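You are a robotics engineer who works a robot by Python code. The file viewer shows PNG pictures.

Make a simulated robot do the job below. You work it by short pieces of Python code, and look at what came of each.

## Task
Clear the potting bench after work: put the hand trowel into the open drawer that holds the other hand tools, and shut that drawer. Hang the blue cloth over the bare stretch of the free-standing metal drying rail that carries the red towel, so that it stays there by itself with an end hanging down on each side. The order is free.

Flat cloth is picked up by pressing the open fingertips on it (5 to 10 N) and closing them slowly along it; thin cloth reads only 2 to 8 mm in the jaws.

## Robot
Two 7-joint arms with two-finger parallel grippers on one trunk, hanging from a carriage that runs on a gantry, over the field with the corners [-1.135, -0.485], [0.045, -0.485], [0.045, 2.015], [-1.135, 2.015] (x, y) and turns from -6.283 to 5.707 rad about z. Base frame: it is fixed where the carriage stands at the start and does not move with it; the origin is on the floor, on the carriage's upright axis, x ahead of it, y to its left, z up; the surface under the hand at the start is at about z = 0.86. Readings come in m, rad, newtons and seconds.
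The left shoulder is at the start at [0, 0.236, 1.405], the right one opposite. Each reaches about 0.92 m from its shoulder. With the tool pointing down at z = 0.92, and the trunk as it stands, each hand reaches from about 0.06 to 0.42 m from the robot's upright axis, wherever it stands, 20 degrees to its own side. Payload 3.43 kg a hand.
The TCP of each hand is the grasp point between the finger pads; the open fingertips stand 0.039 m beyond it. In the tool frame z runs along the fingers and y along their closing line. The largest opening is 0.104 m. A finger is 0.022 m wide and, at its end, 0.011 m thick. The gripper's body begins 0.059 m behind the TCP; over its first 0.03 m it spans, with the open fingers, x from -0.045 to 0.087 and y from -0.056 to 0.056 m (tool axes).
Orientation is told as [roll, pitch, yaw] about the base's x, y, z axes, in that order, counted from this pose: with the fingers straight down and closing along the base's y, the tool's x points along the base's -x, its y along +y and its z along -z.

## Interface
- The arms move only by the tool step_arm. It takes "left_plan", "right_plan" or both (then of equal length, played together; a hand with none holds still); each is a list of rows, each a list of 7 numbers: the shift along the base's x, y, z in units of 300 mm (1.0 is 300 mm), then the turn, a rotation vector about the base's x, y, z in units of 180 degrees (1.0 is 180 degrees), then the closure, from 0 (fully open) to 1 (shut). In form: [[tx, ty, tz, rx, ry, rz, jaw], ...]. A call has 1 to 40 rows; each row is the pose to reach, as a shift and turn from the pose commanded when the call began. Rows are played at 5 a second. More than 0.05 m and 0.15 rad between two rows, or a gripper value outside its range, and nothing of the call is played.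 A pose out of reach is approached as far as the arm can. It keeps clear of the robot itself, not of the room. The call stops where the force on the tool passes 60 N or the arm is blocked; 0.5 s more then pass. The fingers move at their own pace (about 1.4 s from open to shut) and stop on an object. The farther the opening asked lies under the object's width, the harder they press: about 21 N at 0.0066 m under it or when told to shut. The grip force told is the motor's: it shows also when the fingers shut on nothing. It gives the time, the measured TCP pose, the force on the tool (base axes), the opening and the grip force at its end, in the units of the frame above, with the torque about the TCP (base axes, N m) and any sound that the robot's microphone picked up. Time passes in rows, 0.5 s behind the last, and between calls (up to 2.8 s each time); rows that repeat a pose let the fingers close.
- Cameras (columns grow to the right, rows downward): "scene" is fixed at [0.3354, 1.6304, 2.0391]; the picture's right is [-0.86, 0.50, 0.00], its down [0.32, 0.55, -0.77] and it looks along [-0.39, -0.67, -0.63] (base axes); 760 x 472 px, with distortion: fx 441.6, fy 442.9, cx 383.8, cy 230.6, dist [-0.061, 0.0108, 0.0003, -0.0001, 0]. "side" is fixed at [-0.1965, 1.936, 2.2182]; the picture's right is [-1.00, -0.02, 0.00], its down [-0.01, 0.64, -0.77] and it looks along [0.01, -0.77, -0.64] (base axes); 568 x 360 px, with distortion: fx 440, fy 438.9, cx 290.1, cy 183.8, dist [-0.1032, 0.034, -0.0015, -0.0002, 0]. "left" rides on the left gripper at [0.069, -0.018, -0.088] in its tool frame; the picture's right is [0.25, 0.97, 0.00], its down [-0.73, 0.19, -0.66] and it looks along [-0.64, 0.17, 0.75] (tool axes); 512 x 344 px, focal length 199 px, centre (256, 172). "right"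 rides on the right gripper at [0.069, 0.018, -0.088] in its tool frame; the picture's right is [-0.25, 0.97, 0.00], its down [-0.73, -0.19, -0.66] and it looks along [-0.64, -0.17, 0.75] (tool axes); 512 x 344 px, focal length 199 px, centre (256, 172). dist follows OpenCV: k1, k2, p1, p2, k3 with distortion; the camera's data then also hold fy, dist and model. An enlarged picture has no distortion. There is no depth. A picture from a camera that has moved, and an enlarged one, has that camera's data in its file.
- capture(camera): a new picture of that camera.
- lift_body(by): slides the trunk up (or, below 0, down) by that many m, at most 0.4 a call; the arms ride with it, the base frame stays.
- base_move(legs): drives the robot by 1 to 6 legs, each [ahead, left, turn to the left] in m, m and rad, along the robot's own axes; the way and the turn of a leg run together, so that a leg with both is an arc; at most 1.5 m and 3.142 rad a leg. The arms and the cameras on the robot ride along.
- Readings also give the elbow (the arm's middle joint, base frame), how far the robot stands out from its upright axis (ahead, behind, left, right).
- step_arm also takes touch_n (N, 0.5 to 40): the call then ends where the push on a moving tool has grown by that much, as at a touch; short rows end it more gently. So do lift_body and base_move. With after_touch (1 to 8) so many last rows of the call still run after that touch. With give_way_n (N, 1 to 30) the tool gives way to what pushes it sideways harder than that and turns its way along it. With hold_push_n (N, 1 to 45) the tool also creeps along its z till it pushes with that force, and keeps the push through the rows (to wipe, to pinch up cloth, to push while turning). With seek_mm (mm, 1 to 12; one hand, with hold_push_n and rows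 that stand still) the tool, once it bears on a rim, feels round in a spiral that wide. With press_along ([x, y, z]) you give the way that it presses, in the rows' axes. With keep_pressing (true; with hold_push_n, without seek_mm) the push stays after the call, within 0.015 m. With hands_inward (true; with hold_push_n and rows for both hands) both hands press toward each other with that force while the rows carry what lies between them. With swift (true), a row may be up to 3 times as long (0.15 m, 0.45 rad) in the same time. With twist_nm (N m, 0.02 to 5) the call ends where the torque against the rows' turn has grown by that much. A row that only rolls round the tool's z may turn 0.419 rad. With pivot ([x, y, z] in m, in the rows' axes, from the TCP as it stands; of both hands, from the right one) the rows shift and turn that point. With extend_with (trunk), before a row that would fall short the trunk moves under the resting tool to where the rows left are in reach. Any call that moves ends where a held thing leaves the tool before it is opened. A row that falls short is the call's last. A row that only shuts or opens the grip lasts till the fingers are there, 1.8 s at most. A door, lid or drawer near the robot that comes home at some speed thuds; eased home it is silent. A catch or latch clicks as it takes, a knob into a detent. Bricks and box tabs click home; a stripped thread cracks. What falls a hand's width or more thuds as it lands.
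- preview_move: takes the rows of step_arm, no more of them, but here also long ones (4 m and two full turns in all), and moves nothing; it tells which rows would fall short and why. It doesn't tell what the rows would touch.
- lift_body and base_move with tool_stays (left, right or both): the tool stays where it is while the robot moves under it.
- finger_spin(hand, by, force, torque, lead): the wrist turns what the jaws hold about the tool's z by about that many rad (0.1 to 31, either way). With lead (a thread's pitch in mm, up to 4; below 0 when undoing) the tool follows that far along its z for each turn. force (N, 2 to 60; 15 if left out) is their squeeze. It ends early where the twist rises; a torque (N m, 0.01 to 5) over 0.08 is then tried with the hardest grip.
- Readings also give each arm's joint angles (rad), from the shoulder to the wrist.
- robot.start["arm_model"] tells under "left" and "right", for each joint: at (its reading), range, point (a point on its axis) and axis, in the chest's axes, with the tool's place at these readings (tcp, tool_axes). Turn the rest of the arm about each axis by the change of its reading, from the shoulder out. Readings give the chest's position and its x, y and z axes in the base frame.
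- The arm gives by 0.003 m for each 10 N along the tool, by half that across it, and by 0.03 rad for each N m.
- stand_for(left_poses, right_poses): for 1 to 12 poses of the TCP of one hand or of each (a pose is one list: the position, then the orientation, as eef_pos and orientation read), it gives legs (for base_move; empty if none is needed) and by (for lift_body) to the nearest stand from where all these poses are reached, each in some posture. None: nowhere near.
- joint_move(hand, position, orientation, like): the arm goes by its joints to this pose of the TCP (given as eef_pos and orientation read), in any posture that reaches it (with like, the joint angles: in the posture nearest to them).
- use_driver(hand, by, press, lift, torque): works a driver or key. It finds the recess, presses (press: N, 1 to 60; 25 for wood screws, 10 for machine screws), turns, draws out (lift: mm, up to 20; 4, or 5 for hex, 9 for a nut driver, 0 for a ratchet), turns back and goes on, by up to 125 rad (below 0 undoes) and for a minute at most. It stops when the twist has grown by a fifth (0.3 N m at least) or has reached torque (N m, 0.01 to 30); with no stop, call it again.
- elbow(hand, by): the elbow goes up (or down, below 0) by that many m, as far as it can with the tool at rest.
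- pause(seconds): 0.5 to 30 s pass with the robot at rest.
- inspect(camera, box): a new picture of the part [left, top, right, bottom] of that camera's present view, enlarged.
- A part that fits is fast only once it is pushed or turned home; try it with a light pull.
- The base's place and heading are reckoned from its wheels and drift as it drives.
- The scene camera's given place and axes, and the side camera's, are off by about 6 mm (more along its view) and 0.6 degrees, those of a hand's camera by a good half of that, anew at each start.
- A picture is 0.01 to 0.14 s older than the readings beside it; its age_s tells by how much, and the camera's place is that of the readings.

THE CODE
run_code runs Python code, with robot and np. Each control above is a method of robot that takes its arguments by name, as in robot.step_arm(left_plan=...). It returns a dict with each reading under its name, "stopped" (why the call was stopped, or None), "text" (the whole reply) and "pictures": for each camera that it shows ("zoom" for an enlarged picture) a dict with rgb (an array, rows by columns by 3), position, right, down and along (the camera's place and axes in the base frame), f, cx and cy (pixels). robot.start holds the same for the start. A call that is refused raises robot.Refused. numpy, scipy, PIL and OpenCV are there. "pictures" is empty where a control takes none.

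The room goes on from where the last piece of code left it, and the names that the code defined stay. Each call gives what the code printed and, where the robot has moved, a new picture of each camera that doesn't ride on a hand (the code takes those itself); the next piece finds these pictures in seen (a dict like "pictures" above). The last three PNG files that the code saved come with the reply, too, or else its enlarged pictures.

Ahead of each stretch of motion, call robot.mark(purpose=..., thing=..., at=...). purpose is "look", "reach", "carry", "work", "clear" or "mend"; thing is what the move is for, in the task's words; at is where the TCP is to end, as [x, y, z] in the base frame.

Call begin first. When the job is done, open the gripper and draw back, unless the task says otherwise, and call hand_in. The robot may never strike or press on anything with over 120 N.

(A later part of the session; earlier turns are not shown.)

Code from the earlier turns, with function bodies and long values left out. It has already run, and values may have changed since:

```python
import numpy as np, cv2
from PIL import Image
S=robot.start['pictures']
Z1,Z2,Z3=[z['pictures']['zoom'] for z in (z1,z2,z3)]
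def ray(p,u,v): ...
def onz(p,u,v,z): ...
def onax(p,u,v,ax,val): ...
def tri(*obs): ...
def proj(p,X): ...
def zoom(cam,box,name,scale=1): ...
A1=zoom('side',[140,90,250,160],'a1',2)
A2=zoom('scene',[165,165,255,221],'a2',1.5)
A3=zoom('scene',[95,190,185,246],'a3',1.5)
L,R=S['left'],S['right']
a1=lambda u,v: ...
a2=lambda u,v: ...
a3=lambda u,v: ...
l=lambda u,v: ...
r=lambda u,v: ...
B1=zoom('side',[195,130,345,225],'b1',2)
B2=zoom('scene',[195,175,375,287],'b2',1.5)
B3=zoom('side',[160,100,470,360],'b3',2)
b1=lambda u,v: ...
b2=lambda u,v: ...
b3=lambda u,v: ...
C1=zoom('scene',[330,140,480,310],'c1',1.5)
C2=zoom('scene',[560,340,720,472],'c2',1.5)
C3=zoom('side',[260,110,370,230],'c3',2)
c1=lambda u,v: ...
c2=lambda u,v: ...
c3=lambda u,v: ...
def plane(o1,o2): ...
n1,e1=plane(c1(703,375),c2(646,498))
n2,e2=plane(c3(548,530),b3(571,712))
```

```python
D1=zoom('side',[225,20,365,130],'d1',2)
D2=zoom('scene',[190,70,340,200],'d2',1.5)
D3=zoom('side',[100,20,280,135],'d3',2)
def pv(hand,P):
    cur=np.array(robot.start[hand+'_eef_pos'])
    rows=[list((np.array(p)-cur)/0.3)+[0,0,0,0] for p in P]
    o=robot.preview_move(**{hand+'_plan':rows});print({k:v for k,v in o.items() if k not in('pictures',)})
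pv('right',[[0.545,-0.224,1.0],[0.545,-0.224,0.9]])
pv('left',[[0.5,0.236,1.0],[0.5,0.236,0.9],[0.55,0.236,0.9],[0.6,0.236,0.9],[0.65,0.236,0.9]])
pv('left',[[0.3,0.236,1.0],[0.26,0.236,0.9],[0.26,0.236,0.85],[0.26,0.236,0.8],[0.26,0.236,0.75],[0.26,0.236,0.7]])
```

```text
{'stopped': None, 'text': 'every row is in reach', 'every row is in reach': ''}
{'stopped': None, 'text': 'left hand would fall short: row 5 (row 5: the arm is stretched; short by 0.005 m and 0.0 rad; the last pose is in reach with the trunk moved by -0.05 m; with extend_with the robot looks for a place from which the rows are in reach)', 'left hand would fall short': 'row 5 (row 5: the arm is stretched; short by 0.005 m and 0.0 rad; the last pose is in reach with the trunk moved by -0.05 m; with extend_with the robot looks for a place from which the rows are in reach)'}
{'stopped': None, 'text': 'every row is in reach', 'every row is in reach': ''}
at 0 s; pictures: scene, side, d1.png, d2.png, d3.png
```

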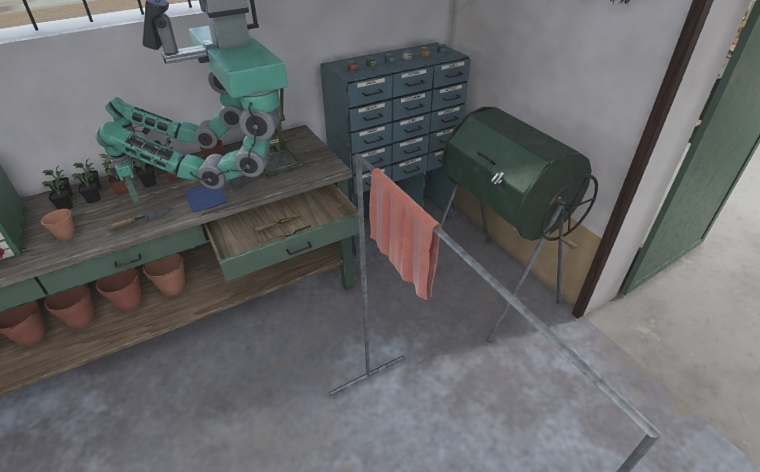

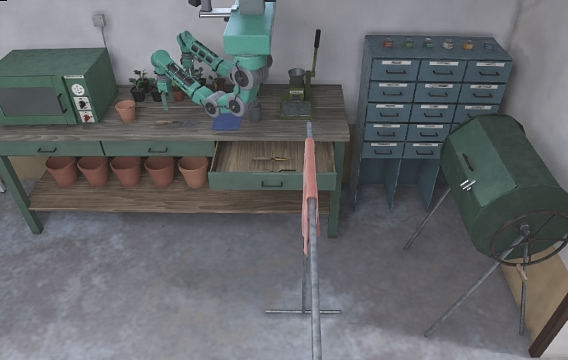

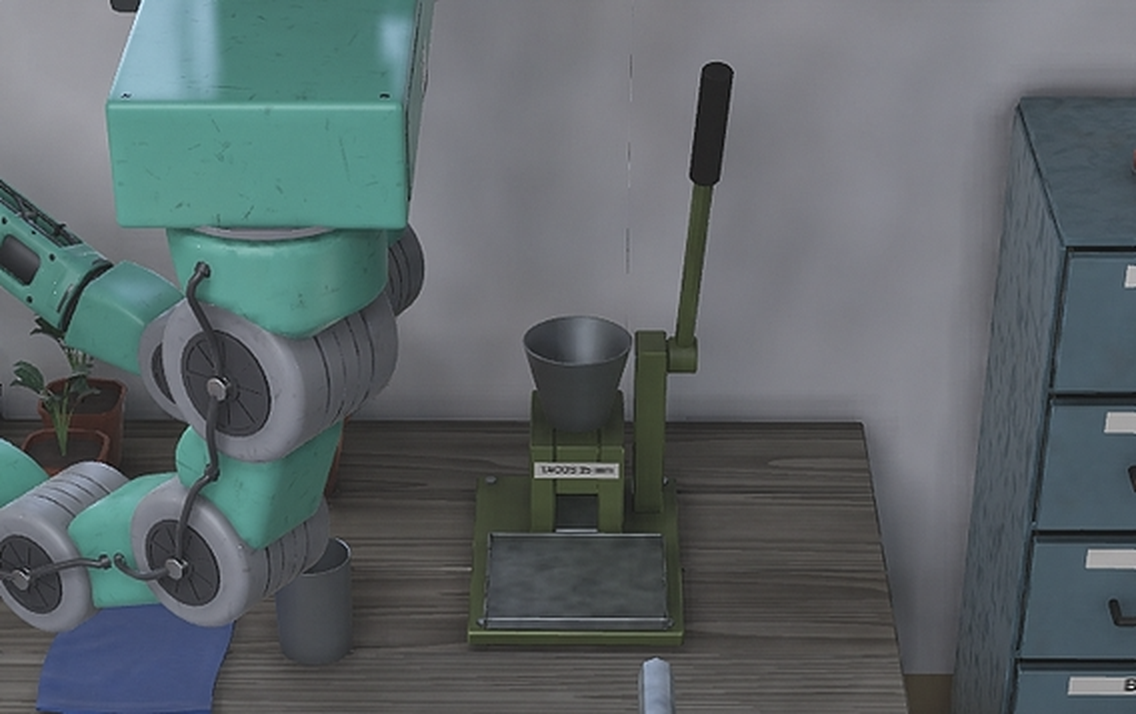

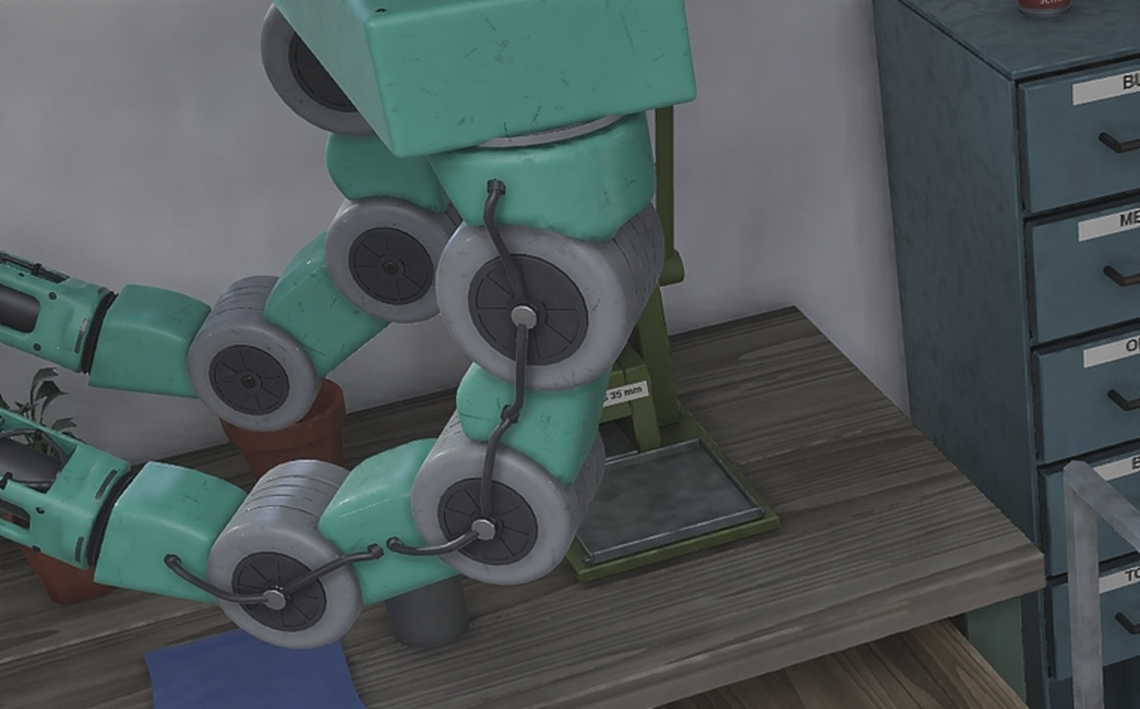

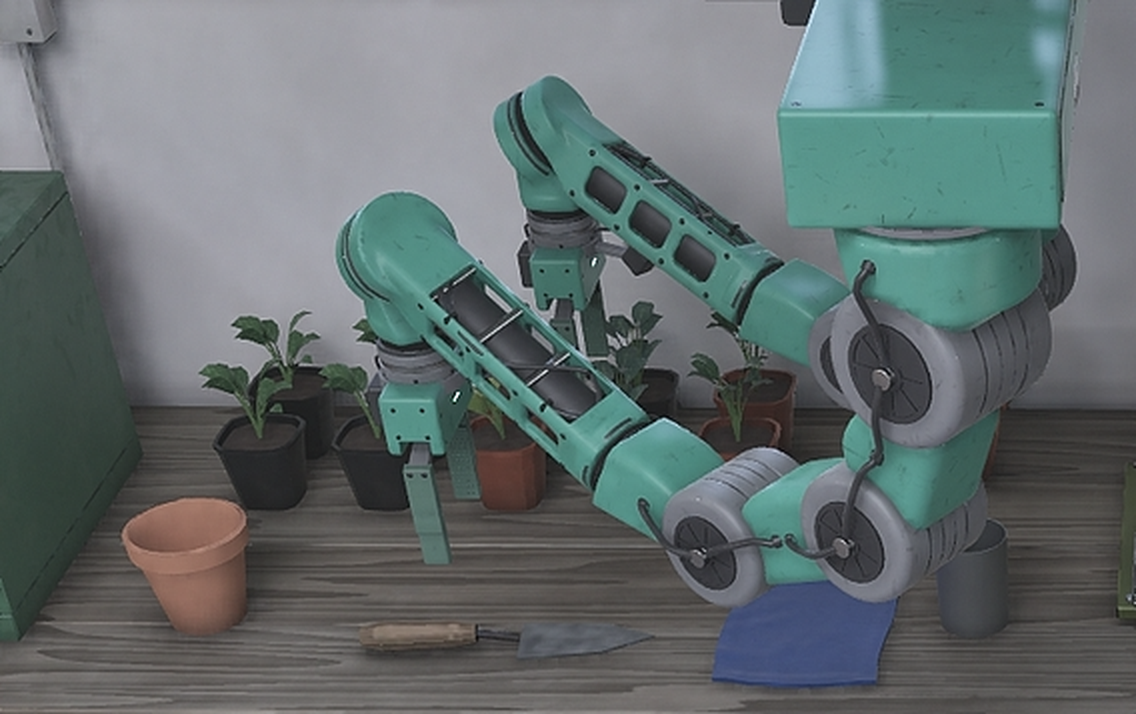

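```python
from scipy.spatial.transform import Rotation as Rot
from scipy.optimize import least_squares
d1=lambda u,v:(D1,u/2,v/2); d2=lambda u,v:(D2,u/1.5,v/1.5); d3=lambda u,v:(D3,u/2,v/2)
print('press base',tri(d1(468,643),d2(580,582)),tri(d1(683,643),d2(779,526)),onz(*d1(677,478),0.875))
print('pivot',tri(d1(695,356),d2(681,266)))
print('lever top',onax(*d1(717,66),1,-0.55),onax(*d1(717,66),1,-0.6),'hopper',onax(*d1(525,340),1,-0.48))
print('cup base front',onz(*d1(315,665),0.86),onz(*d1(279,640),0.86),onz(*d1(352,640),0.86),'top',onax(*d1(351,555),1,-0.27))
print('pot',onz(*d3(210,634),0.86),'plants',onz(*d3(512,510),0.86),'back',onz(*d1(862,422),0.86))
AM=robot.start['arm_model']
def fk(hand,q):
    m=AM[hand];Rm=np.eye(3);t=np.zeros(3);pts=[];axs=[]
    for i in range(7):
        p=np.array(m['point'][i]);a=np.array(m['axis'][i]);a=a/np.linalg.norm(a)
        pts.append(Rm@p+t);axs.append(Rm@a)
        Ri=Rot.from_rotvec(a*(q[i]-m['at'][i])).as_matrix()
        t=t+Rm@(p-Ri@p);Rm=Rm@Ri
    return Rm@np.array(m['tcp'])+t, Rm@np.array(m['tool_axes']).T, np.array(pts), np.array(axs)
R0=np.diag([-1.,1,-1])
def Rof(o): return Rot.from_euler('xyz',o)
def ik(hand,P,Rw,q0,base):
    # base: x,y,heading,chest z
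    Rb=Rot.from_euler('z',base[2]).as_matrix();c=np.array([base[0],base[1],base[3]])
    Pt=Rb.T@(np.array(P)-c);Rt=Rb.T@Rw.as_matrix()@R0
    rg=np.array(AM[hand]['range']);q0=np.clip(q0,rg[:,0]+1e-4,rg[:,1]-1e-4)
    def res(q):
        p,Rm,_,_=fk(hand,q)
        return np.r_[(p-Pt)*10,Rot.from_matrix(Rm@Rt.T).as_rotvec()*3,0.03*(q-q0)]
    s=least_squares(res,q0,bounds=(rg[:,0],rg[:,1]))
    pts=fk(hand,s.x)[2]@Rb.T+c
    return s.x,np.linalg.norm(s.fun[:6]),pts
def sim(hand,way,q,base,n=6,show=True):
    q=np.array(q,float)
    for (Pa,Ra),(Pb,Rb_) in zip(way[:-1],way[1:]):
        worst=0
        for s in np.linspace(0,1,n+1)[1:]:
            P=np.array(Pa)*(1-s)+np.array(Pb)*s;Rw=Rot.from_rotvec((Rb_*Ra.inv()).as_rotvec()*s)*Ra
            q,e,pts=ik(hand,P,Rw,q,base);worst=max(worst,e)
        if show: print(np.round(Pb,3),'err %.3f'%worst,'q',q.round(2),'j3',pts[2].round(2),'elb',pts[3].round(2),'wr',pts[5].round(2))
    return q
I=Rot.identity();Yaw=lambda a:Rot.from_euler('z',a)
base0=[0,0,0,1.404]
qR=robot.start['right_joint angles'];qL=robot.start['left_joint angles']
sim('right',[([0.436,-0.454,1.07],I),([0.545,-0.226,1.0],Yaw(.12)),([0.545,-0.226,0.9],Yaw(.12)),([0.53,-0.2,0.98],Yaw(.1)),([0.14,-0.015,0.96],I),([0.14,-0.015,0.755],I),([0.14,-0.015,0.96],I),([0.207,-0.2,0.96],I),([0.207,-0.2,0.9],I)],qR,base0)
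print()
sim('left',[([0.472,-0.069,1.12],I),([0.545,-0.226,1.0],Yaw(.12)),([0.545,-0.226,0.9],Yaw(.12)),([0.53,-0.2,0.98],Yaw(.1)),([0.14,-0.015,0.96],I),([0.14,-0.015,0.755],I),([0.14,-0.015,0.96],I),([0.207,-0.2,0.96],I),([0.207,-0.2,0.9],I),([0.207,-0.31,0.9],I)],qL,base0)
```

```text
press base (array([-0.0925, -0.2709,  0.8611]), [0.001, 0.001]) (array([-0.2899, -0.2727,  0.8612]), [0.0019, 0.0019]) [-0.2899 -0.5644  0.875 ]
pivot (array([-0.3002, -0.497 ,  1.0358]), [0.0026, 0.0026])
lever top [-0.3118 -0.55    1.2929] [-0.3141 -0.6     1.2743] hopper [-0.1408 -0.48    1.0615]
cup base front [ 0.0454 -0.2341  0.86  ] [ 0.082  -0.2765  0.86  ] [ 0.0147 -0.2778  0.86  ] top [ 0.0111 -0.27    0.9533]
pot [ 0.7884 -0.2283  0.86  ] plants [ 0.5469 -0.4752  0.86  ] back [-0.4856 -0.7163  0.86  ]
[ 0.545 -0.226  1.   ] err 0.000 q [-0.02  0.3   0.34  1.23  2.25  2.37  2.15] j3 [ 0.05 -0.24  1.25] elb [ 0.17 -0.23  1.14] wr [ 0.54 -0.23  1.21]
[ 0.545 -0.226  0.9  ] err 0.000 q [-0.02  0.35  0.17  1.12  2.48  2.    2.38] j3 [ 0.05 -0.23  1.25] elb [ 0.17 -0.23  1.13] wr [ 0.54 -0.23  1.11]
[ 0.53 -0.2   0.98] err 0.000 q [-0.07  0.24  0.32  1.27  2.28  2.33  2.25] j3 [ 0.04 -0.23  1.25] elb [ 0.16 -0.23  1.13] wr [ 0.53 -0.2   1.19]
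[ 0.14  -0.015  0.96 ] err 0.234 q [-0.97 -0.28 -0.22  2.43  2.06  2.63  3.  ] j3 [-0.03 -0.27  1.25] elb [-0.05 -0.31  1.09] wr [ 0.16 -0.01  1.19]
[ 0.14  -0.015  0.755] err 1.027 q [-0.62 -0.29 -0.23  1.9   2.75  1.8   3.  ] j3 [-0.04 -0.26  1.25] elb [-0.08 -0.29  1.09] wr [ 0.22 -0.08  0.98]
[ 0.14  -0.015  0.96 ] err 0.955 q [-0.97 -0.28 -0.23  2.44  2.06  2.63  3.  ] j3 [-0.02 -0.27  1.25] elb [-0.05 -0.31  1.09] wr [ 0.16 -0.01  1.19]
[ 0.207 -0.2    0.96 ] err 0.162 q [-0.17 -0.54 -0.21  2.56  2.31  2.28  2.48] j3 [-0.08 -0.25  1.26] elb [-0.16 -0.26  1.12] wr [ 0.21 -0.2   1.17]
[ 0.207 -0.2    0.9  ] err 0.000 q [-0.17 -0.52 -0.26  2.43  2.47  2.02  2.64] j3 [-0.08 -0.25  1.26] elb [-0.17 -0.26  1.12] wr [ 0.21 -0.2   1.11]

[ 0.545 -0.226  1.   ] err 0.915 q [-0.66  1.03 -0.23  0.91  2.43  2.15  3.  ] j3 [0.11 0.15 1.32] elb [0.22 0.06 1.23] wr [ 0.52 -0.17  1.25]
[ 0.545 -0.226  0.9  ] err 1.302 q [-0.61  0.96 -0.23  0.79  2.65  1.85  3.  ] j3 [0.11 0.16 1.31] elb [0.22 0.08 1.22] wr [ 0.53 -0.13  1.16]
[ 0.53 -0.2   0.98] err 1.214 q [-0.65  0.96 -0.23  0.96  2.43  2.14  3.  ] j3 [0.11 0.16 1.31] elb [0.21 0.07 1.22] wr [ 0.52 -0.15  1.23]
[ 0.14  -0.015  0.96 ] err 0.412 q [-1.03 -0.19 -0.23  2.37  1.99  2.71  3.  ] j3 [-0.02  0.26  1.25] elb [-0.03  0.29  1.08] wr [ 0.15 -0.02  1.19]
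[ 0.14  -0.015  0.755] err 1.161 q [-0.69 -0.2  -0.23  1.85  2.71  1.88  3.  ] j3 [-0.03  0.26  1.25] elb [-0.05  0.28  1.08] wr [0.23 0.05 0.99]
[ 0.14  -0.015  0.96 ] err 1.074 q [-1.03 -0.19 -0.23  2.37  1.99  2.71  3.  ] j3 [-0.02  0.26  1.25] elb [-0.03  0.29  1.08] wr [ 0.15 -0.02  1.19]
[ 0.207 -0.2    0.96 ] err 0.449 q [-1.11  0.39 -0.23  1.77  1.94  2.76  3.  ] j3 [0.03 0.18 1.25] elb [0.06 0.12 1.1 ] wr [ 0.22 -0.2   1.2 ]
[ 0.207 -0.2    0.9  ] err 0.830 q [-1.08  0.38 -0.23  1.68  2.03  2.67  3.  ] j3 [0.03 0.18 1.25] elb [0.06 0.13 1.1 ] wr [ 0.23 -0.2   1.16]
[ 0.207 -0.31   0.9  ] err 1.291 q [-1.16  0.63 -0.23  1.41  2.    2.7   3.  ] j3 [0.04 0.15 1.27] elb [0.08 0.06 1.14] wr [ 0.23 -0.28  1.19]
at 0 s; pictures: none, as the robot has not moved
```

```python
for b in [[-0.3,0.06,0,1.404],[-0.25,0.06,0,1.404],[-0.3,0.06,0,1.304],[-0.35,0.06,0,1.304],[-0.35,0.06,0,1.254],[-0.2,0.12,-0.35,1.404],[-0.1,0.15,-0.6,1.404]]:
    for yaw in [0.0,0.12,0.3]:
        print(b,yaw,end=' ')
        q=sim('right',[([0.2,-0.1,0.98],Yaw(yaw)),([0.14,-0.015,0.96],Yaw(yaw))],[-0.02,0.3,0.5,1.23,2.25,2.37,2.15],b,show=False)
        sim('right',[([0.14,-0.015,0.96],Yaw(yaw)),([0.14,-0.015,0.755],Yaw(yaw))],q,b)
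E1=zoom('right',[360,0,512,140],'e1',2)
E2=zoom('left',[70,0,260,128],'e2',2)
```

```text
[-0.3, 0.06, 0, 1.404] 0.0 [ 0.14  -0.015  0.755] err 0.040 q [-0.34  0.33 -0.19  1.2   2.67  1.59  3.  ] j3 [-0.25 -0.16  1.25] elb [-0.19 -0.14  1.1 ] wr [ 0.14 -0.02  0.97]
[-0.3, 0.06, 0, 1.404] 0.12 [ 0.14  -0.015  0.755] err 0.000 q [-0.35  0.2   0.07  1.04  2.68  1.57  2.91] j3 [-0.27 -0.16  1.25] elb [-0.19 -0.14  1.1 ] wr [ 0.14 -0.01  0.97]
[-0.3, 0.06, 0, 1.404] 0.3 [ 0.14  -0.015  0.755] err 0.000 q [-0.35  0.2   0.09  1.03  2.68  1.57  2.73] j3 [-0.27 -0.16  1.25] elb [-0.19 -0.14  1.1 ] wr [ 0.14 -0.02  0.97]
[-0.25, 0.06, 0, 1.404] 0.0 [ 0.14  -0.015  0.755] err 0.077 q [-0.38  0.18 -0.21  1.4   2.66  1.65  3.  ] j3 [-0.22 -0.17  1.24] elb [-0.19 -0.15  1.08] wr [ 0.14 -0.02  0.97]
[-0.25, 0.06, 0, 1.404] 0.12 [ 0.14  -0.015  0.755] err 0.000 q [-0.39  0.02  0.11  1.23  2.66  1.62  2.93] j3 [-0.25 -0.17  1.24] elb [-0.19 -0.15  1.09] wr [ 0.14 -0.01  0.97]
[-0.25, 0.06, 0, 1.404] 0.3 [ 0.14  -0.015  0.755] err 0.000 q [-0.39  0.02  0.12  1.21  2.66  1.62  2.75] j3 [-0.25 -0.17  1.24] elb [-0.19 -0.15  1.09] wr [ 0.14 -0.02  0.97]
[-0.3, 0.06, 0, 1.304] 0.0 [ 0.14  -0.015  0.755] err 0.000 q [-0.35  0.03  0.3   1.26  2.51  1.93  2.87] j3 [-0.3  -0.17  1.14] elb [-0.21 -0.14  1.  ] wr [ 0.14 -0.01  0.97]
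[-0.3, 0.06, 0, 1.304] 0.12 [ 0.14  -0.015  0.755] err 0.000 q [-0.35  0.02  0.32  1.25  2.52  1.93  2.75] j3 [-0.3  -0.18  1.14] elb [-0.21 -0.14  1.  ] wr [ 0.14 -0.01  0.97]
[-0.3, 0.06, 0, 1.304] 0.3 [ 0.14  -0.015  0.755] err 0.000 q [-0.35  0.    0.36  1.22  2.52  1.92  2.57] j3 [-0.3  -0.18  1.14] elb [-0.21 -0.14  1.  ] wr [ 0.14 -0.02  0.97]
[-0.35, 0.06, 0, 1.304] 0.0 [ 0.14  -0.015  0.755] err 0.000 q [-0.32  0.24  0.2   1.11  2.54  1.88  2.86] j3 [-0.31 -0.16  1.15] elb [-0.22 -0.13  1.02] wr [ 0.14 -0.01  0.97]
[-0.35, 0.06, 0, 1.304] 0.12 [ 0.14  -0.015  0.755] err 0.000 q [-0.32  0.23  0.22  1.1   2.54  1.87  2.74] j3 [-0.32 -0.16  1.15] elb [-0.22 -0.13  1.02] wr [ 0.14 -0.01  0.97]
[-0.35, 0.06, 0, 1.304] 0.3 [ 0.14  -0.015  0.755] err 0.000 q [-0.32  0.22  0.25  1.08  2.55  1.87  2.56] j3 [-0.32 -0.17  1.15] elb [-0.22 -0.13  1.02] wr [ 0.14 -0.02  0.97]
[-0.35, 0.06, 0, 1.254] 0.0 [ 0.14  -0.015  0.755] err 0.000 q [-0.32  0.15  0.38  1.13  2.46  2.04  2.77] j3 [-0.33 -0.17  1.09] elb [-0.22 -0.13  0.97] wr [ 0.14 -0.01  0.97]
[-0.35, 0.06, 0, 1.254] 0.12 [ 0.14  -0.015  0.755] err 0.000 q [-0.32  0.14  0.4   1.12  2.46  2.04  2.66] j3 [-0.33 -0.17  1.09] elb [-0.22 -0.13  0.97] wr [ 0.14 -0.01  0.97]
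[-0.35, 0.06, 0, 1.254] 0.3 [ 0.14  -0.015  0.755] err 0.000 q [-0.32  0.12  0.44  1.09  2.46  2.03  2.48] j3 [-0.33 -0.17  1.09] elb [-0.22 -0.13  0.98] wr [ 0.14 -0.02  0.97]
[-0.2, 0.12, -0.35, 1.404] 0.0 [ 0.14  -0.015  0.755] err 0.000 q [-0.55  0.05  0.11  1.19  2.66  1.61  2.86] j3 [-0.27 -0.1   1.24] elb [-0.21 -0.09  1.09] wr [ 0.14 -0.01  0.97]
[-0.2, 0.12, -0.35, 1.404] 0.12 [ 0.14  -0.015  0.755] err 0.000 q [-0.55  0.04  0.12  1.18  2.66  1.61  2.74] j3 [-0.27 -0.1   1.24] elb [-0.21 -0.09  1.09] wr [ 0.14 -0.01  0.97]
[-0.2, 0.12, -0.35, 1.404] 0.3 [ 0.14  -0.015  0.755] err 0.000 q [-0.55  0.04  0.14  1.17  2.66  1.61  2.57] j3 [-0.28 -0.1   1.24] elb [-0.21 -0.09  1.09] wr [ 0.14 -0.02  0.97]
[-0.1, 0.15, -0.6, 1.404] 0.0 [ 0.14  -0.015  0.755] err 0.000 q [-0.68 -0.15  0.14  1.37  2.65  1.64  2.73] j3 [-0.26 -0.05  1.24] elb [-0.22 -0.04  1.08] wr [ 0.14 -0.01  0.97]
[-0.1, 0.15, -0.6, 1.404] 0.12 [ 0.14  -0.015  0.755] err 0.000 q [-0.68 -0.15  0.15  1.37  2.65  1.63  2.61] j3 [-0.26 -0.05  1.24] elb [-0.22 -0.04  1.08] wr [ 0.14 -0.01  0.97]
[-0.1, 0.15, -0.6, 1.404] 0.3 [ 0.14  -0.015  0.755] err 0.000 q [-0.68 -0.16  0.17  1.35  2.65  1.63  2.43] j3 [-0.26 -0.05  1.24] elb [-0.22 -0.04  1.08] wr [ 0.14 -0.02  0.97]
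at 0 s; pictures: e1.png, e2.png
```

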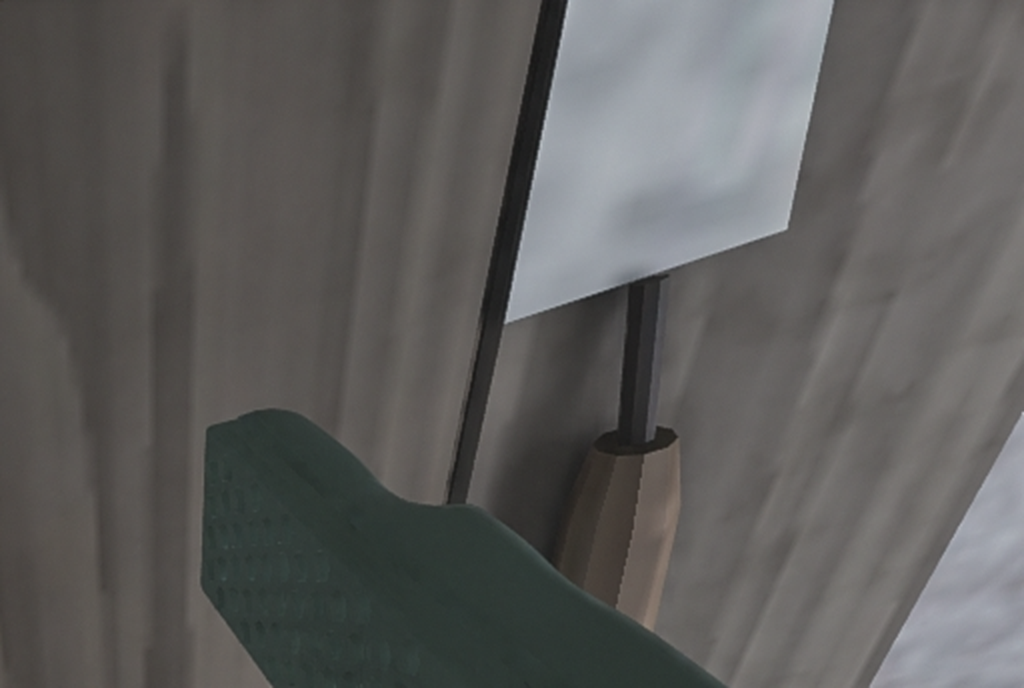

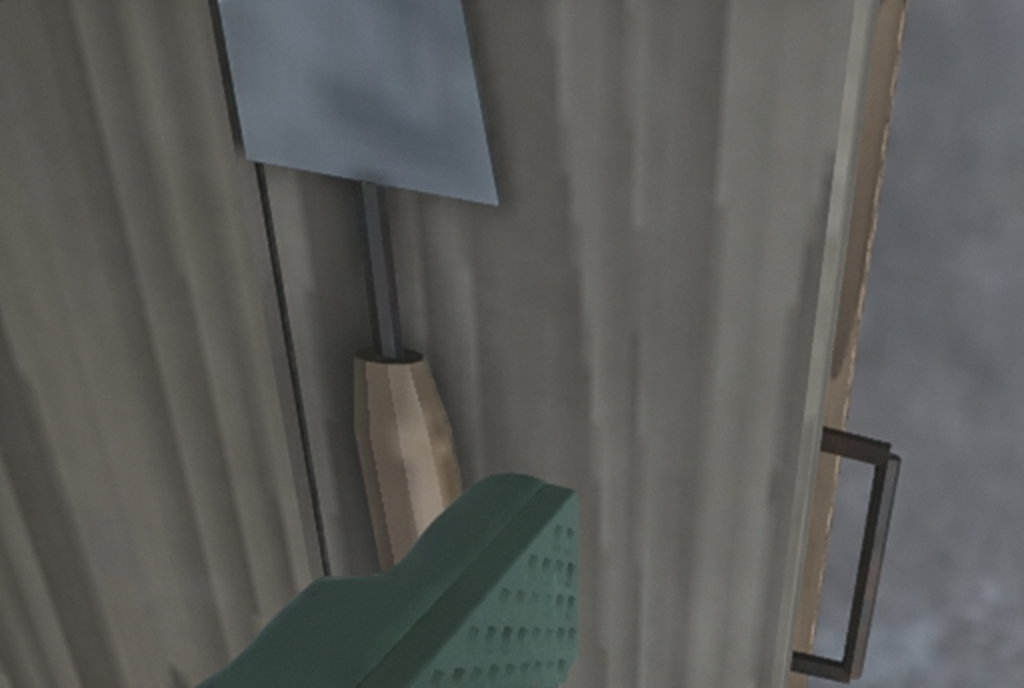

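```python
from scipy.ndimage import gaussian_filter1d
st=dict(robot.start)
def upd(o,show=True):
    for k,v in o.items():
        if k not in('pictures',): st[k]=v
    if show: print(o['text'])
    return o
def pose(h): return np.array(st[h+'_eef_pos'],float),Rof(st[h+'_orientation'])
def jaw(w): return float(np.clip(1-w/0.104,0,1))
def prof(n,ramp=0.3):
    t=(np.arange(200)+.5)/200;v=np.minimum(1,np.minimum(t,1-t)/ramp);v=np.sin(v*np.pi/2)
    s=np.r_[0,np.cumsum(v)];s/=s[-1];return np.interp(np.arange(1,n+1)/n,np.linspace(0,1,201),s)
def path(h,way,n,Rg=None,j0=0,j1=None,blend=0.02,rs=(0,1),js=(0,1),ramp=0.3):
    P0,Ra=pose(h);W=np.array([P0]+[np.array(w,float) for w in way])
    d=np.r_[0,np.cumsum(np.linalg.norm(np.diff(W,axis=0),axis=1)+1e-9)];u=np.linspace(0,d[-1],401)
    C=np.stack([np.interp(u,d,W[:,i]) for i in range(3)],1)
    if len(way)>1:
        E=np.r_[2*C[0]-C[:0:-1],C,2*C[-1]-C[-2::-1]];C=gaussian_filter1d(E,min(90,blend/d[-1]*400),axis=0)[400:801]
    rv=np.zeros(3) if Rg is None else (Rg*Ra.inv()).as_rotvec()
    if j1 is None:j1=j0
    rows=[]
    for s in prof(n,ramp):
        p=np.array([np.interp(s,np.linspace(0,1,401),C[:,i]) for i in range(3)])
        a=np.clip((s-rs[0])/(rs[1]-rs[0]),0,1);b=np.clip((s-js[0])/(js[1]-js[0]),0,1)
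        rows.append([float(x) for x in np.r_[(p-P0)/0.3,rv*a/np.pi,j0+(j1-j0)*b]])
    A=np.r_[np.zeros((1,7)),rows];D=np.diff(A,axis=0)
    print(h,'max step %.3f m %.3f rad'%(np.linalg.norm(D[:,:3],axis=1).max()*.3,np.linalg.norm(D[:,3:6],axis=1).max()*np.pi))
    return rows
Rpush=Rot.from_euler('x',-np.radians(30))*Yaw(-np.pi/2)
print('push tool axes',(Rpush.as_matrix()@R0).T.round(2))
q=sim('left',[([0.472,-0.069,1.12],I),([0.27,0.19,0.95],Rpush)],qL,base0,n=12)
sim('left',[([-0.01,0.25,0.95],Rpush),([-0.07,0.25,0.775],Rpush),([-0.07,0.1,0.775],Rpush),([-0.07,-0.07,0.775],Rpush)],q,[-0.28,0.06,0,1.404])
rp=path('right',[[0.52,-0.27,1.06],[0.55,-0.224,0.985]],17,Yaw(0.12),0,jaw(0.062),blend=0.03)
lp=path('left',[[0.27,0.19,0.95]],17,Rpush,0,jaw(0.02))
print(robot.preview_move(left_plan=lp,right_plan=rp)['text'])
```

```text
push tool axes [[-0.    0.87 -0.5 ]
 [ 1.    0.   -0.  ]
 [ 0.   -0.5  -0.87]]
[0.27 0.19 0.95] err 0.000 q [ 0.22 -0.66  0.42  1.98  2.82  2.31  0.62] j3 [-0.1   0.21  1.28] elb [-0.1   0.21  1.11] wr [0.27 0.3  1.14]
[-0.07   0.25   0.775] err 0.538 q [ 0.33 -0.35 -0.23  1.95  2.86  2.04  0.5 ] j3 [-0.33  0.28  1.25] elb [-0.39  0.26  1.1 ] wr [-0.04  0.38  0.98]
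[-0.07   0.1    0.775] err 0.957 q [-0.66 -0.34 -0.23  2.01  2.86  1.52  1.76] j3 [-0.32  0.33  1.25] elb [-0.37  0.36  1.1 ] wr [-0.08  0.14  1.01]
[-0.07  -0.07   0.775] err 0.895 q [-1.06 -0.08 -0.23  1.74  2.86  1.23  2.31] j3 [-0.29  0.31  1.24] elb [-0.29  0.32  1.08] wr [-0.11 -0.    0.99]
right max step 0.022 m 0.009 rad
left max step 0.028 m 0.123 rad
every row is in reach
at 0 s; pictures: scene, side
```

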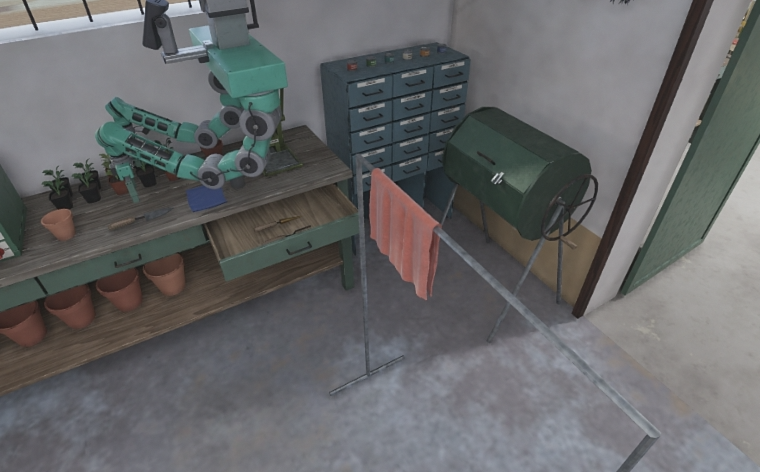

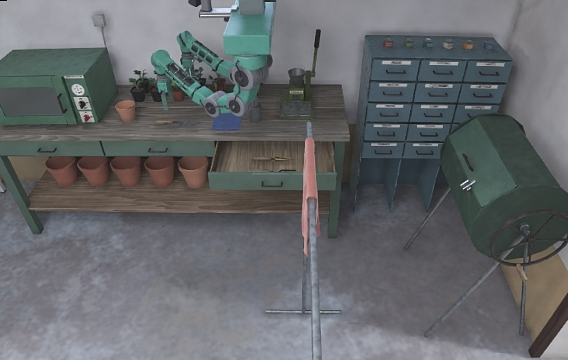

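```python
def Lean(tilt,az):
    a=np.radians(az);return Rot.from_rotvec(np.array([np.sin(a),-np.cos(a),0])*np.radians(tilt))
Ym=Yaw(-np.pi/2)
q0=sim('left',[([0.472,-0.069,1.12],I),([0.32,0.22,1.0],Yaw(-1.0))],qL,base0,n=12)
for b,az,t in [([-0.28,0.06,0,1.404],-50,25),([-0.28,0.06,0,1.304],-60,25),([-0.1,0.15,-0.6,1.404],-90,28),([-0.08,0.2,-0.6,1.404],-90,28),([-0.05,0.22,-0.7,1.404],-90,28)]:
    print(b,az,t)
    p0=Yaw(b[2]).apply([0.32,0.22,1.0])+[b[0],b[1],0]
    sim('left',[(p0,Yaw(-1.0+b[2])),([-0.05,0.235,0.78],Ym),([-0.05,0.1,0.78],Lean(t/2,az)*Ym),([-0.05,-0.07,0.775],Lean(t,az)*Ym)],q0,b,n=10)
    p1=Yaw(-b[2]).apply(np.array([0.14,-0.015,0.96])-[b[0],b[1],0]);print('right in robot frame',p1)
    q=sim('right',[([0.55,-0.224,0.9],Yaw(.12)),(p1,Yaw(0.05-b[2]))],[-0.02,0.35,0.17,1.12,2.48,2,2.38],base0)
    sim('right',[([0.14,-0.015,0.96],Yaw(.05)),([0.14,-0.015,0.755],Yaw(.05)),([0.207,-0.19,0.9],I)],q,b)
```

```text
[0.32 0.22 1.  ] err 0.000 q [-0.05 -0.72  0.86  1.77  2.2   2.45  1.25] j3 [-0.11  0.24  1.28] elb [-0.05  0.24  1.13] wr [0.32 0.22 1.21]
[-0.28, 0.06, 0, 1.404] -50 25
[-0.05   0.235  0.78 ] err 0.000 q [-0.26 -0.73  0.43  1.64  2.67  1.6   1.36] j3 [-0.38  0.32  1.28] elb [-0.4   0.33  1.12] wr [-0.05  0.24  0.99]
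[-0.05  0.1   0.78] err 0.000 q [-0.68 -0.64  0.38  1.61  2.81  1.34  1.85] j3 [-0.36  0.36  1.27] elb [-0.36  0.36  1.11] wr [-0.08  0.14  0.99]
[-0.05  -0.07   0.775] err 0.000 q [-1.05 -0.33  0.31  1.36  2.76  1.08  2.37] j3 [-0.31  0.34  1.25] elb [-0.29  0.31  1.09] wr [-0.11 -0.    0.97]
right in robot frame [ 0.42  -0.075  0.96 ]
[ 0.42  -0.075  0.96 ] err 0.000 q [-0.37 -0.04  0.35  1.56  2.24  2.38  2.56] j3 [-0.01 -0.24  1.24] elb [ 0.07 -0.21  1.1 ] wr [ 0.42 -0.07  1.17]
[ 0.14  -0.015  0.755] err 0.000 q [-0.37  0.16  0.03  1.16  2.67  1.6   2.98] j3 [-0.26 -0.17  1.24] elb [-0.19 -0.14  1.09] wr [ 0.14 -0.01  0.97]
[ 0.207 -0.19   0.9  ] err 0.000 q [0.03 0.11 0.24 1.35 2.43 2.1  2.4 ] j3 [-0.26 -0.18  1.24] elb [-0.17 -0.18  1.1 ] wr [ 0.21 -0.19  1.11]
[-0.28, 0.06, 0, 1.304] -60 25
[-0.05   0.235  0.78 ] err 0.001 q [-0.26 -0.94  0.67  1.81  2.55  1.87  1.23] j3 [-0.41  0.33  1.21] elb [-0.41  0.33  1.04] wr [-0.05  0.23  0.99]
[-0.05  0.1   0.78] err 0.000 q [-0.65 -0.82  0.59  1.8   2.74  1.64  1.72] j3 [-0.37  0.37  1.19] elb [-0.37  0.37  1.03] wr [-0.07  0.14  0.99]
[-0.05  -0.07   0.775] err 0.000 q [-1.   -0.5   0.52  1.56  2.78  1.36  2.18] j3 [-0.32  0.36  1.16] elb [-0.3   0.33  1.  ] wr [-0.1   0.01  0.97]
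right in robot frame [ 0.42  -0.075  0.96 ]
[ 0.42  -0.075  0.96 ] err 0.000 q [-0.37 -0.04  0.35  1.56  2.24  2.38  2.56] j3 [-0.01 -0.24  1.24] elb [ 0.07 -0.21  1.1 ] wr [ 0.42 -0.07  1.17]
[ 0.14  -0.015  0.755] err 0.001 q [-0.37 -0.01  0.24  1.38  2.5   1.96  2.82] j3 [-0.28 -0.18  1.14] elb [-0.21 -0.15  0.99] wr [ 0.14 -0.01  0.97]
[ 0.207 -0.19   0.9  ] err 0.000 q [0.03 0.03 0.52 1.37 2.18 2.47 2.15] j3 [-0.28 -0.18  1.14] elb [-0.16 -0.18  1.02] wr [ 0.21 -0.19  1.11]
[-0.1, 0.15, -0.6, 1.404] -90 28
[-0.05   0.235  0.78 ] err 0.346 q [-1.33 -0.68 -0.23  2.16  2.77  1.52  3.  ] j3 [0.07 0.44 1.28] elb [0.11 0.54 1.15] wr [-0.02  0.21  1.  ]
[-0.05  0.1   0.78] err 0.332 q [-1.25 -0.46 -0.23  2.04  2.75  1.34  3.  ] j3 [0.05 0.41 1.26] elb [0.07 0.48 1.11] wr [-0.03  0.14  0.99]
[-0.05  -0.07   0.775] err 0.252 q [-1.15 -0.11 -0.23  1.72  2.82  1.07  3.  ] j3 [0.04 0.36 1.24] elb [0.04 0.38 1.08] wr [-0.03  0.02  0.97]
right in robot frame [ 0.2912 -0.0007  0.96  ]
[ 0.291 -0.001  0.96 ] err 0.000 q [-0.68 -0.3   0.4   1.79  2.22  2.42  2.25] j3 [-0.04 -0.27  1.25] elb [ 0.   -0.23  1.09] wr [ 0.29 -0.    1.17]
[ 0.14  -0.015  0.755] err 0.000 q [-0.68 -0.12  0.08  1.41  2.65  1.64  2.68] j3 [-0.25 -0.05  1.24] elb [-0.22 -0.04  1.08] wr [ 0.14 -0.01  0.97]
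[ 0.207 -0.19   0.9  ] err 0.000 q [-0.28  0.02  0.27  1.42  2.41  2.12  2.09] j3 [-0.23 -0.05  1.24] elb [-0.15 -0.07  1.1 ] wr [ 0.21 -0.19  1.11]
[-0.08, 0.2, -0.6, 1.404] -90 28
[-0.05   0.235  0.78 ] err 0.303 q [-1.38 -0.52 -0.23  2.09  2.71  1.64  3.  ] j3 [0.09 0.47 1.26] elb [0.12 0.54 1.12] wr [-0.02  0.21  1.  ]
[-0.05  0.1   0.78] err 0.292 q [-1.28 -0.3  -0.23  1.94  2.71  1.42  3.  ] j3 [0.07 0.44 1.25] elb [0.08 0.49 1.09] wr [-0.03  0.14  0.99]
[-0.05  -0.07   0.775] err 0.291 q [-1.17  0.05 -0.23  1.57  2.81  1.09  3.  ] j3 [0.05 0.39 1.24] elb [0.05 0.38 1.08] wr [-0.02  0.02  0.97]
right in robot frame [ 0.303  -0.0532  0.96  ]
[ 0.303 -0.053  0.96 ] err 0.000 q [-0.54 -0.38  0.41  1.85  2.22  2.41  2.11] j3 [-0.05 -0.27  1.25] elb [-0.01 -0.24  1.09] wr [ 0.3  -0.05  1.17]
[ 0.14  -0.015  0.755] err 0.000 q [-0.54 -0.19  0.09  1.47  2.65  1.64  2.54] j3 [-0.24  0.01  1.25] elb [-0.22  0.01  1.08] wr [ 0.14 -0.01  0.97]
[ 0.207 -0.19   0.9  ] err 0.000 q [-0.17  0.01  0.28  1.42  2.41  2.12  1.98] j3 [-0.21  0.    1.24] elb [-0.14 -0.03  1.1 ] wr [ 0.21 -0.19  1.11]
[-0.05, 0.22, -0.7, 1.404] -90 28
[-0.05   0.235  0.78 ] err 0.546 q [-1.37 -0.41 -0.23  2.04  2.69  1.76  3.  ] j3 [0.13 0.46 1.26] elb [0.16 0.52 1.1 ] wr [-0.01  0.19  1.  ]
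[-0.05  0.1   0.78] err 0.534 q [-1.26 -0.21 -0.23  1.89  2.7   1.51  3.  ] j3 [0.12 0.43 1.25] elb [0.13 0.46 1.08] wr [-0.01  0.12  1.  ]
[-0.05  -0.07   0.775] err 0.503 q [-1.14  0.11 -0.23  1.52  2.82  1.13  3.  ] j3 [0.1  0.38 1.24] elb [0.09 0.36 1.08] wr [-0.01  0.01  0.98]
right in robot frame [ 0.2967 -0.0573  0.96  ]
[ 0.297 -0.057  0.96 ] err 0.000 q [-0.54 -0.4   0.42  1.87  2.22  2.41  2.02] j3 [-0.05 -0.27  1.26] elb [-0.02 -0.25  1.09] wr [ 0.3  -0.06  1.17]
[ 0.14  -0.015  0.755] err 0.000 q [-0.54 -0.21  0.1   1.48  2.65  1.64  2.44] j3 [-0.24  0.04  1.25] elb [-0.22  0.04  1.08] wr [ 0.14 -0.01  0.97]
[ 0.207 -0.19   0.9  ] err 0.000 q [-0.19  0.03  0.28  1.39  2.42  2.11  1.91] j3 [-0.2   0.04  1.24] elb [-0.12 -0.    1.1 ] wr [ 0.21 -0.19  1.11]
at 0 s; pictures: none, as the robot has not moved
```

```python
for b in [[-0.117,0.295,-0.6,1.404],[-0.08,0.3,-0.6,1.404],[-0.08,0.33,-0.5,1.404]]:
    print(b,'shoulders',Yaw(b[2]).apply([0,.236,0])[:2]+b[:2],Yaw(b[2]).apply([0,-.236,0])[:2]+b[:2])
    p1=[0.5,-0.2,0.96];p2=Yaw(b[2]).apply(p1)+[b[0],b[1],0];print(p2)
    q=sim('right',[([0.55,-0.224,0.9],Yaw(.12)),(p1,Yaw(0.3))],[-0.02,0.35,0.17,1.12,2.48,2,2.38],base0,show=False)
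    Lp=Lean(30,-90)
    sim('right',[(p2,Yaw(0.3+b[2])),([0.14,-0.015,0.93],Yaw(.0)),([0.14,-0.015,0.755],Yaw(.0)),([0.12,0.03,0.89],I),([-0.05,0.24,0.89],Lp),([-0.05,0.24,0.775],Lp),([-0.05,0.08,0.775],Lp),([-0.05,-0.07,0.775],Lp),([0.0,-0.02,0.92],Lean(15,-90)),([0.207,-0.19,0.95],I),([0.207,-0.19,0.9],I)],q,b)
print('left rest')
for P,Rr in [([0.5,0.15,1.2],I),([0.52,0.2,1.19],I),([0.48,0.2,1.2],Lean(20,0))]:
    sim('left',[([0.472,-0.069,1.12],I),(P,Rr)],qL,base0)
```

```text
[-0.117, 0.295, -0.6, 1.404] shoulders [0.0163 0.4898] [-0.2503  0.1002]
[ 0.1827 -0.1524  0.96  ]
[ 0.14  -0.015  0.93 ] err 0.000 q [-0.31 -0.19  0.36  1.65  2.32  2.28  2.03] j3 [-0.28  0.11  1.25] elb [-0.22  0.09  1.09] wr [ 0.14 -0.01  1.14]
[ 0.14  -0.015  0.755] err 0.000 q [-0.31 -0.02  0.09  1.29  2.65  1.63  2.37] j3 [-0.25  0.1   1.24] elb [-0.21  0.09  1.08] wr [ 0.14 -0.01  0.97]
[0.12 0.03 0.89] err 0.000 q [-0.41 -0.27  0.3   1.69  2.41  2.12  2.22] j3 [-0.29  0.11  1.25] elb [-0.25  0.1   1.09] wr [0.12 0.03 1.1 ]
[-0.05  0.24  0.89] err 0.000 q [-1.49 -0.51  0.4   1.72  1.65  2.69  2.81] j3 [-0.3   0.04  1.26] elb [-0.29  0.05  1.1 ] wr [-0.05  0.35  1.08]
[-0.05   0.24   0.775] err 0.405 q [-1.44 -0.1  -0.23  1.74  1.91  2.39  3.  ] j3 [-0.26  0.09  1.24] elb [-0.27  0.08  1.08] wr [-0.03  0.35  0.98]
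[-0.05   0.08   0.775] err 0.372 q [-0.98 -0.41 -0.23  1.93  2.09  1.85  3.  ] j3 [-0.31  0.08  1.26] elb [-0.37  0.05  1.1 ] wr [-0.04  0.18  0.97]
[-0.05  -0.07   0.775] err 0.006 q [-0.3  -0.44 -0.23  1.94  2.21  1.37  2.64] j3 [-0.32  0.12  1.26] elb [-0.38  0.14  1.11] wr [-0.05  0.04  0.96]
[ 0.   -0.02  0.92] err 0.000 q [-0.35 -0.46 -0.05  2.26  2.19  2.06  2.16] j3 [-0.32  0.12  1.26] elb [-0.37  0.13  1.1 ] wr [-0.    0.04  1.13]
[ 0.207 -0.19   0.95 ] err 0.000 q [-0.03  0.44 -0.04  1.39  2.35  2.23  1.78] j3 [-0.19  0.06  1.26] elb [-0.11  0.01  1.12] wr [ 0.21 -0.19  1.16]
[ 0.207 -0.19   0.9  ] err 0.000 q [-0.03  0.46 -0.1   1.3   2.46  2.03  1.9 ] j3 [-0.19  0.06  1.26] elb [-0.11  0.01  1.12] wr [ 0.21 -0.19  1.11]
[-0.08, 0.3, -0.6, 1.404] shoulders [0.0533 0.4948] [-0.2133  0.1052]
[ 0.2197 -0.1474  0.96  ]
[ 0.14  -0.015  0.93 ] err 0.000 q [-0.27 -0.31  0.37  1.75  2.31  2.28  1.98] j3 [-0.26  0.12  1.25] elb [-0.21  0.11  1.09] wr [ 0.14 -0.01  1.14]
[ 0.14  -0.015  0.755] err 0.000 q [-0.27 -0.13  0.11  1.4   2.65  1.64  2.32] j3 [-0.23  0.11  1.24] elb [-0.2   0.1   1.08] wr [ 0.14 -0.01  0.97]
[0.12 0.03 0.89] err 0.000 q [-0.38 -0.39  0.3   1.79  2.42  2.11  2.19] j3 [-0.27  0.12  1.25] elb [-0.25  0.11  1.09] wr [0.12 0.03 1.1 ]
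[-0.05  0.24  0.89] err 0.001 q [-1.58 -0.6   0.41  1.79  1.66  2.72  2.88] j3 [-0.26  0.03  1.27] elb [-0.26  0.03  1.1 ] wr [-0.05  0.35  1.08]
[-0.05   0.24   0.775] err 0.489 q [-1.51 -0.16 -0.23  1.8   1.87  2.48  3.  ] j3 [-0.23  0.08  1.24] elb [-0.24  0.06  1.08] wr [-0.02  0.35  0.98]
[-0.05   0.08   0.775] err 0.469 q [-0.98 -0.5  -0.23  2.    2.11  1.84  3.  ] j3 [-0.28  0.08  1.26] elb [-0.36  0.05  1.12] wr [-0.04  0.18  0.97]
[-0.05  -0.07   0.775] err 0.103 q [-0.21 -0.53 -0.23  1.99  2.24  1.27  2.62] j3 [-0.29  0.14  1.26] elb [-0.37  0.17  1.12] wr [-0.05  0.04  0.96]
[ 0.   -0.02  0.92] err 0.000 q [-0.28 -0.58 -0.05  2.33  2.24  1.97  2.16] j3 [-0.3   0.13  1.27] elb [-0.36  0.15  1.12] wr [-0.    0.04  1.13]
[ 0.207 -0.19   0.95 ] err 0.000 q [0.01 0.33 0.   1.49 2.31 2.29 1.7 ] j3 [-0.17  0.08  1.25] elb [-0.1   0.03  1.11] wr [ 0.21 -0.19  1.16]
[ 0.207 -0.19   0.9  ] err 0.000 q [ 0.01  0.34 -0.06  1.41  2.43  2.09  1.82] j3 [-0.17  0.07  1.25] elb [-0.1   0.03  1.11] wr [ 0.21 -0.19  1.11]
[-0.08, 0.33, -0.5, 1.404] shoulders [0.0331 0.5371] [-0.1931  0.1229]
[ 0.2629 -0.0852  0.96  ]
[ 0.14  -0.015  0.93 ] err 0.000 q [-0.11 -0.35  0.38  1.79  2.31  2.28  1.92] j3 [-0.24  0.14  1.25] elb [-0.21  0.13  1.09] wr [ 0.14 -0.01  1.14]
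[ 0.14  -0.015  0.755] err 0.000 q [-0.11 -0.18  0.11  1.43  2.65  1.64  2.26] j3 [-0.22  0.13  1.24] elb [-0.19  0.12  1.08] wr [ 0.14 -0.01  0.97]
[0.12 0.03 0.89] err 0.000 q [-0.21 -0.43  0.31  1.83  2.42  2.1   2.13] j3 [-0.26  0.14  1.26] elb [-0.24  0.14  1.09] wr [0.12 0.03 1.1 ]
[-0.05  0.24  0.89] err 0.001 q [-1.5  -0.67  0.38  1.86  1.7   2.69  2.93] j3 [-0.25  0.04  1.28] elb [-0.25  0.03  1.11] wr [-0.05  0.35  1.08]
[-0.05   0.24   0.775] err 0.533 q [-1.42 -0.22 -0.23  1.86  1.87  2.5   3.  ] j3 [-0.21  0.09  1.25] elb [-0.24  0.06  1.08] wr [-0.02  0.36  0.99]
[-0.05   0.08   0.775] err 0.519 q [-0.82 -0.57 -0.23  2.04  2.13  1.75  3.  ] j3 [-0.28  0.1   1.27] elb [-0.36  0.07  1.13] wr [-0.04  0.17  0.97]
[-0.05  -0.07   0.775] err 0.090 q [ 0.04 -0.56 -0.22  2.    2.29  1.17  2.53] j3 [-0.27  0.17  1.27] elb [-0.34  0.21  1.13] wr [-0.05  0.04  0.96]
[ 0.   -0.02  0.92] err 0.000 q [-0.07 -0.63 -0.05  2.35  2.29  1.91  2.09] j3 [-0.28  0.16  1.27] elb [-0.34  0.19  1.12] wr [-0.    0.04  1.13]
[ 0.207 -0.19   0.95 ] err 0.000 q [0.16 0.3  0.02 1.5  2.3  2.3  1.64] j3 [-0.16  0.09  1.25] elb [-0.09  0.04  1.11] wr [ 0.21 -0.19  1.16]
[ 0.207 -0.19   0.9  ] err 0.000 q [ 0.16  0.31 -0.04  1.42  2.43  2.09  1.76] j3 [-0.15  0.09  1.25] elb [-0.09  0.04  1.1 ] wr [ 0.21 -0.19  1.11]
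left rest
[0.5  0.15 1.2 ] err 0.000 q [-0.17 -0.04  1.55  0.55  1.84  2.86  2.01] j3 [-0.01  0.24  1.24] elb [0.16 0.21 1.27] wr [0.5  0.15 1.41]
[0.52 0.2  1.19] err 0.000 q [-0.07  0.04  1.41  0.61  1.85  2.86  1.91] j3 [0.01 0.24 1.24] elb [0.17 0.22 1.26] wr [0.52 0.2  1.4 ]
[0.48 0.2  1.2 ] err 0.000 q [-0.09 -0.15  0.95  1.57  1.94  2.72  2.04] j3 [-0.02  0.24  1.24] elb [0.12 0.23 1.16] wr [0.41 0.2  1.4 ]
at 0 s; pictures: none, as the robot has not moved
```

```python
rp=path('right',[[0.52,-0.27,1.06],[0.55,-0.224,0.975]],11,Yaw(0.12),0,jaw(0.062),blend=0.03)
lp=path('left',[[0.52,0.2,1.21]],11,None,0,0)
t=robot.preview_move(left_plan=lp,right_plan=rp)['text'];print(t)
if t.startswith('every'):
    robot.mark(purpose='reach',thing='hand trowel',at=[0.55,-0.224,0.903])
    o=upd(robot.step_arm(left_plan=lp,right_plan=rp))
    R1=robot.capture(camera='right')['pictures']['right']
    Image.fromarray(R1['rgb']).resize((1024,688),Image.LANCZOS).save('r1.png')
    F1=zoom('right',[160,0,400,161],'f1',2)
    F2=zoom('side',[130,80,270,168],'f2',2)
```

```text
right max step 0.035 m 0.014 rad
left max step 0.033 m 0.000 rad
every row is in reach
t: 2.7
left_eef_pos: [0.5198, 0.1994, 1.2107]
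left_orientation: [-0.001, 0.0, -0.001]
left_force: [0.0, -0.5, 0.5]
left_moment: [-0.01, 0.0, -0.01]
left_gripper_width: 0.1038
left_gripper_force: 0.0
left_joint angles: [-0.07, 0.047, 1.557, 0.431, 1.936, 2.765, 2.004]
left_elbow: [0.1682, 0.2205, 1.2887]
right_eef_pos: [0.5497, -0.2233, 0.976]
right_orientation: [0.003, -0.001, 0.121]
right_force: [-0.2, 0.2, -0.1]
right_moment: [0.02, -0.01, 0.01]
right_gripper_width: 0.0629
right_gripper_force: 0.2
right_joint angles: [-0.023, 0.368, 0.178, 1.257, 2.325, 2.267, 2.225]
right_elbow: [0.1728, -0.2308, 1.1401]
left joints allow a turn about the tool's z of: [5.061, -1.047]
right joints allow a turn about the tool's z of: [0.698, -5.411]
trunk travel left (down, up): [-0.418, 0.222]
robot x, y, heading: [-0.0029, -0.0006, -0.0]
stands out: [0.613, 0.094, 0.312, 0.308]
chest position: [0.0009, 0.0001, 1.4092]
chest axes: [[1.0, 0.0, 0.0001], [0.0, 1.0, 0.0], [-0.0001, 0.0, 1.0]]
at 3 s; pictures: scene, side, r1.png, f1.png, f2.png
```

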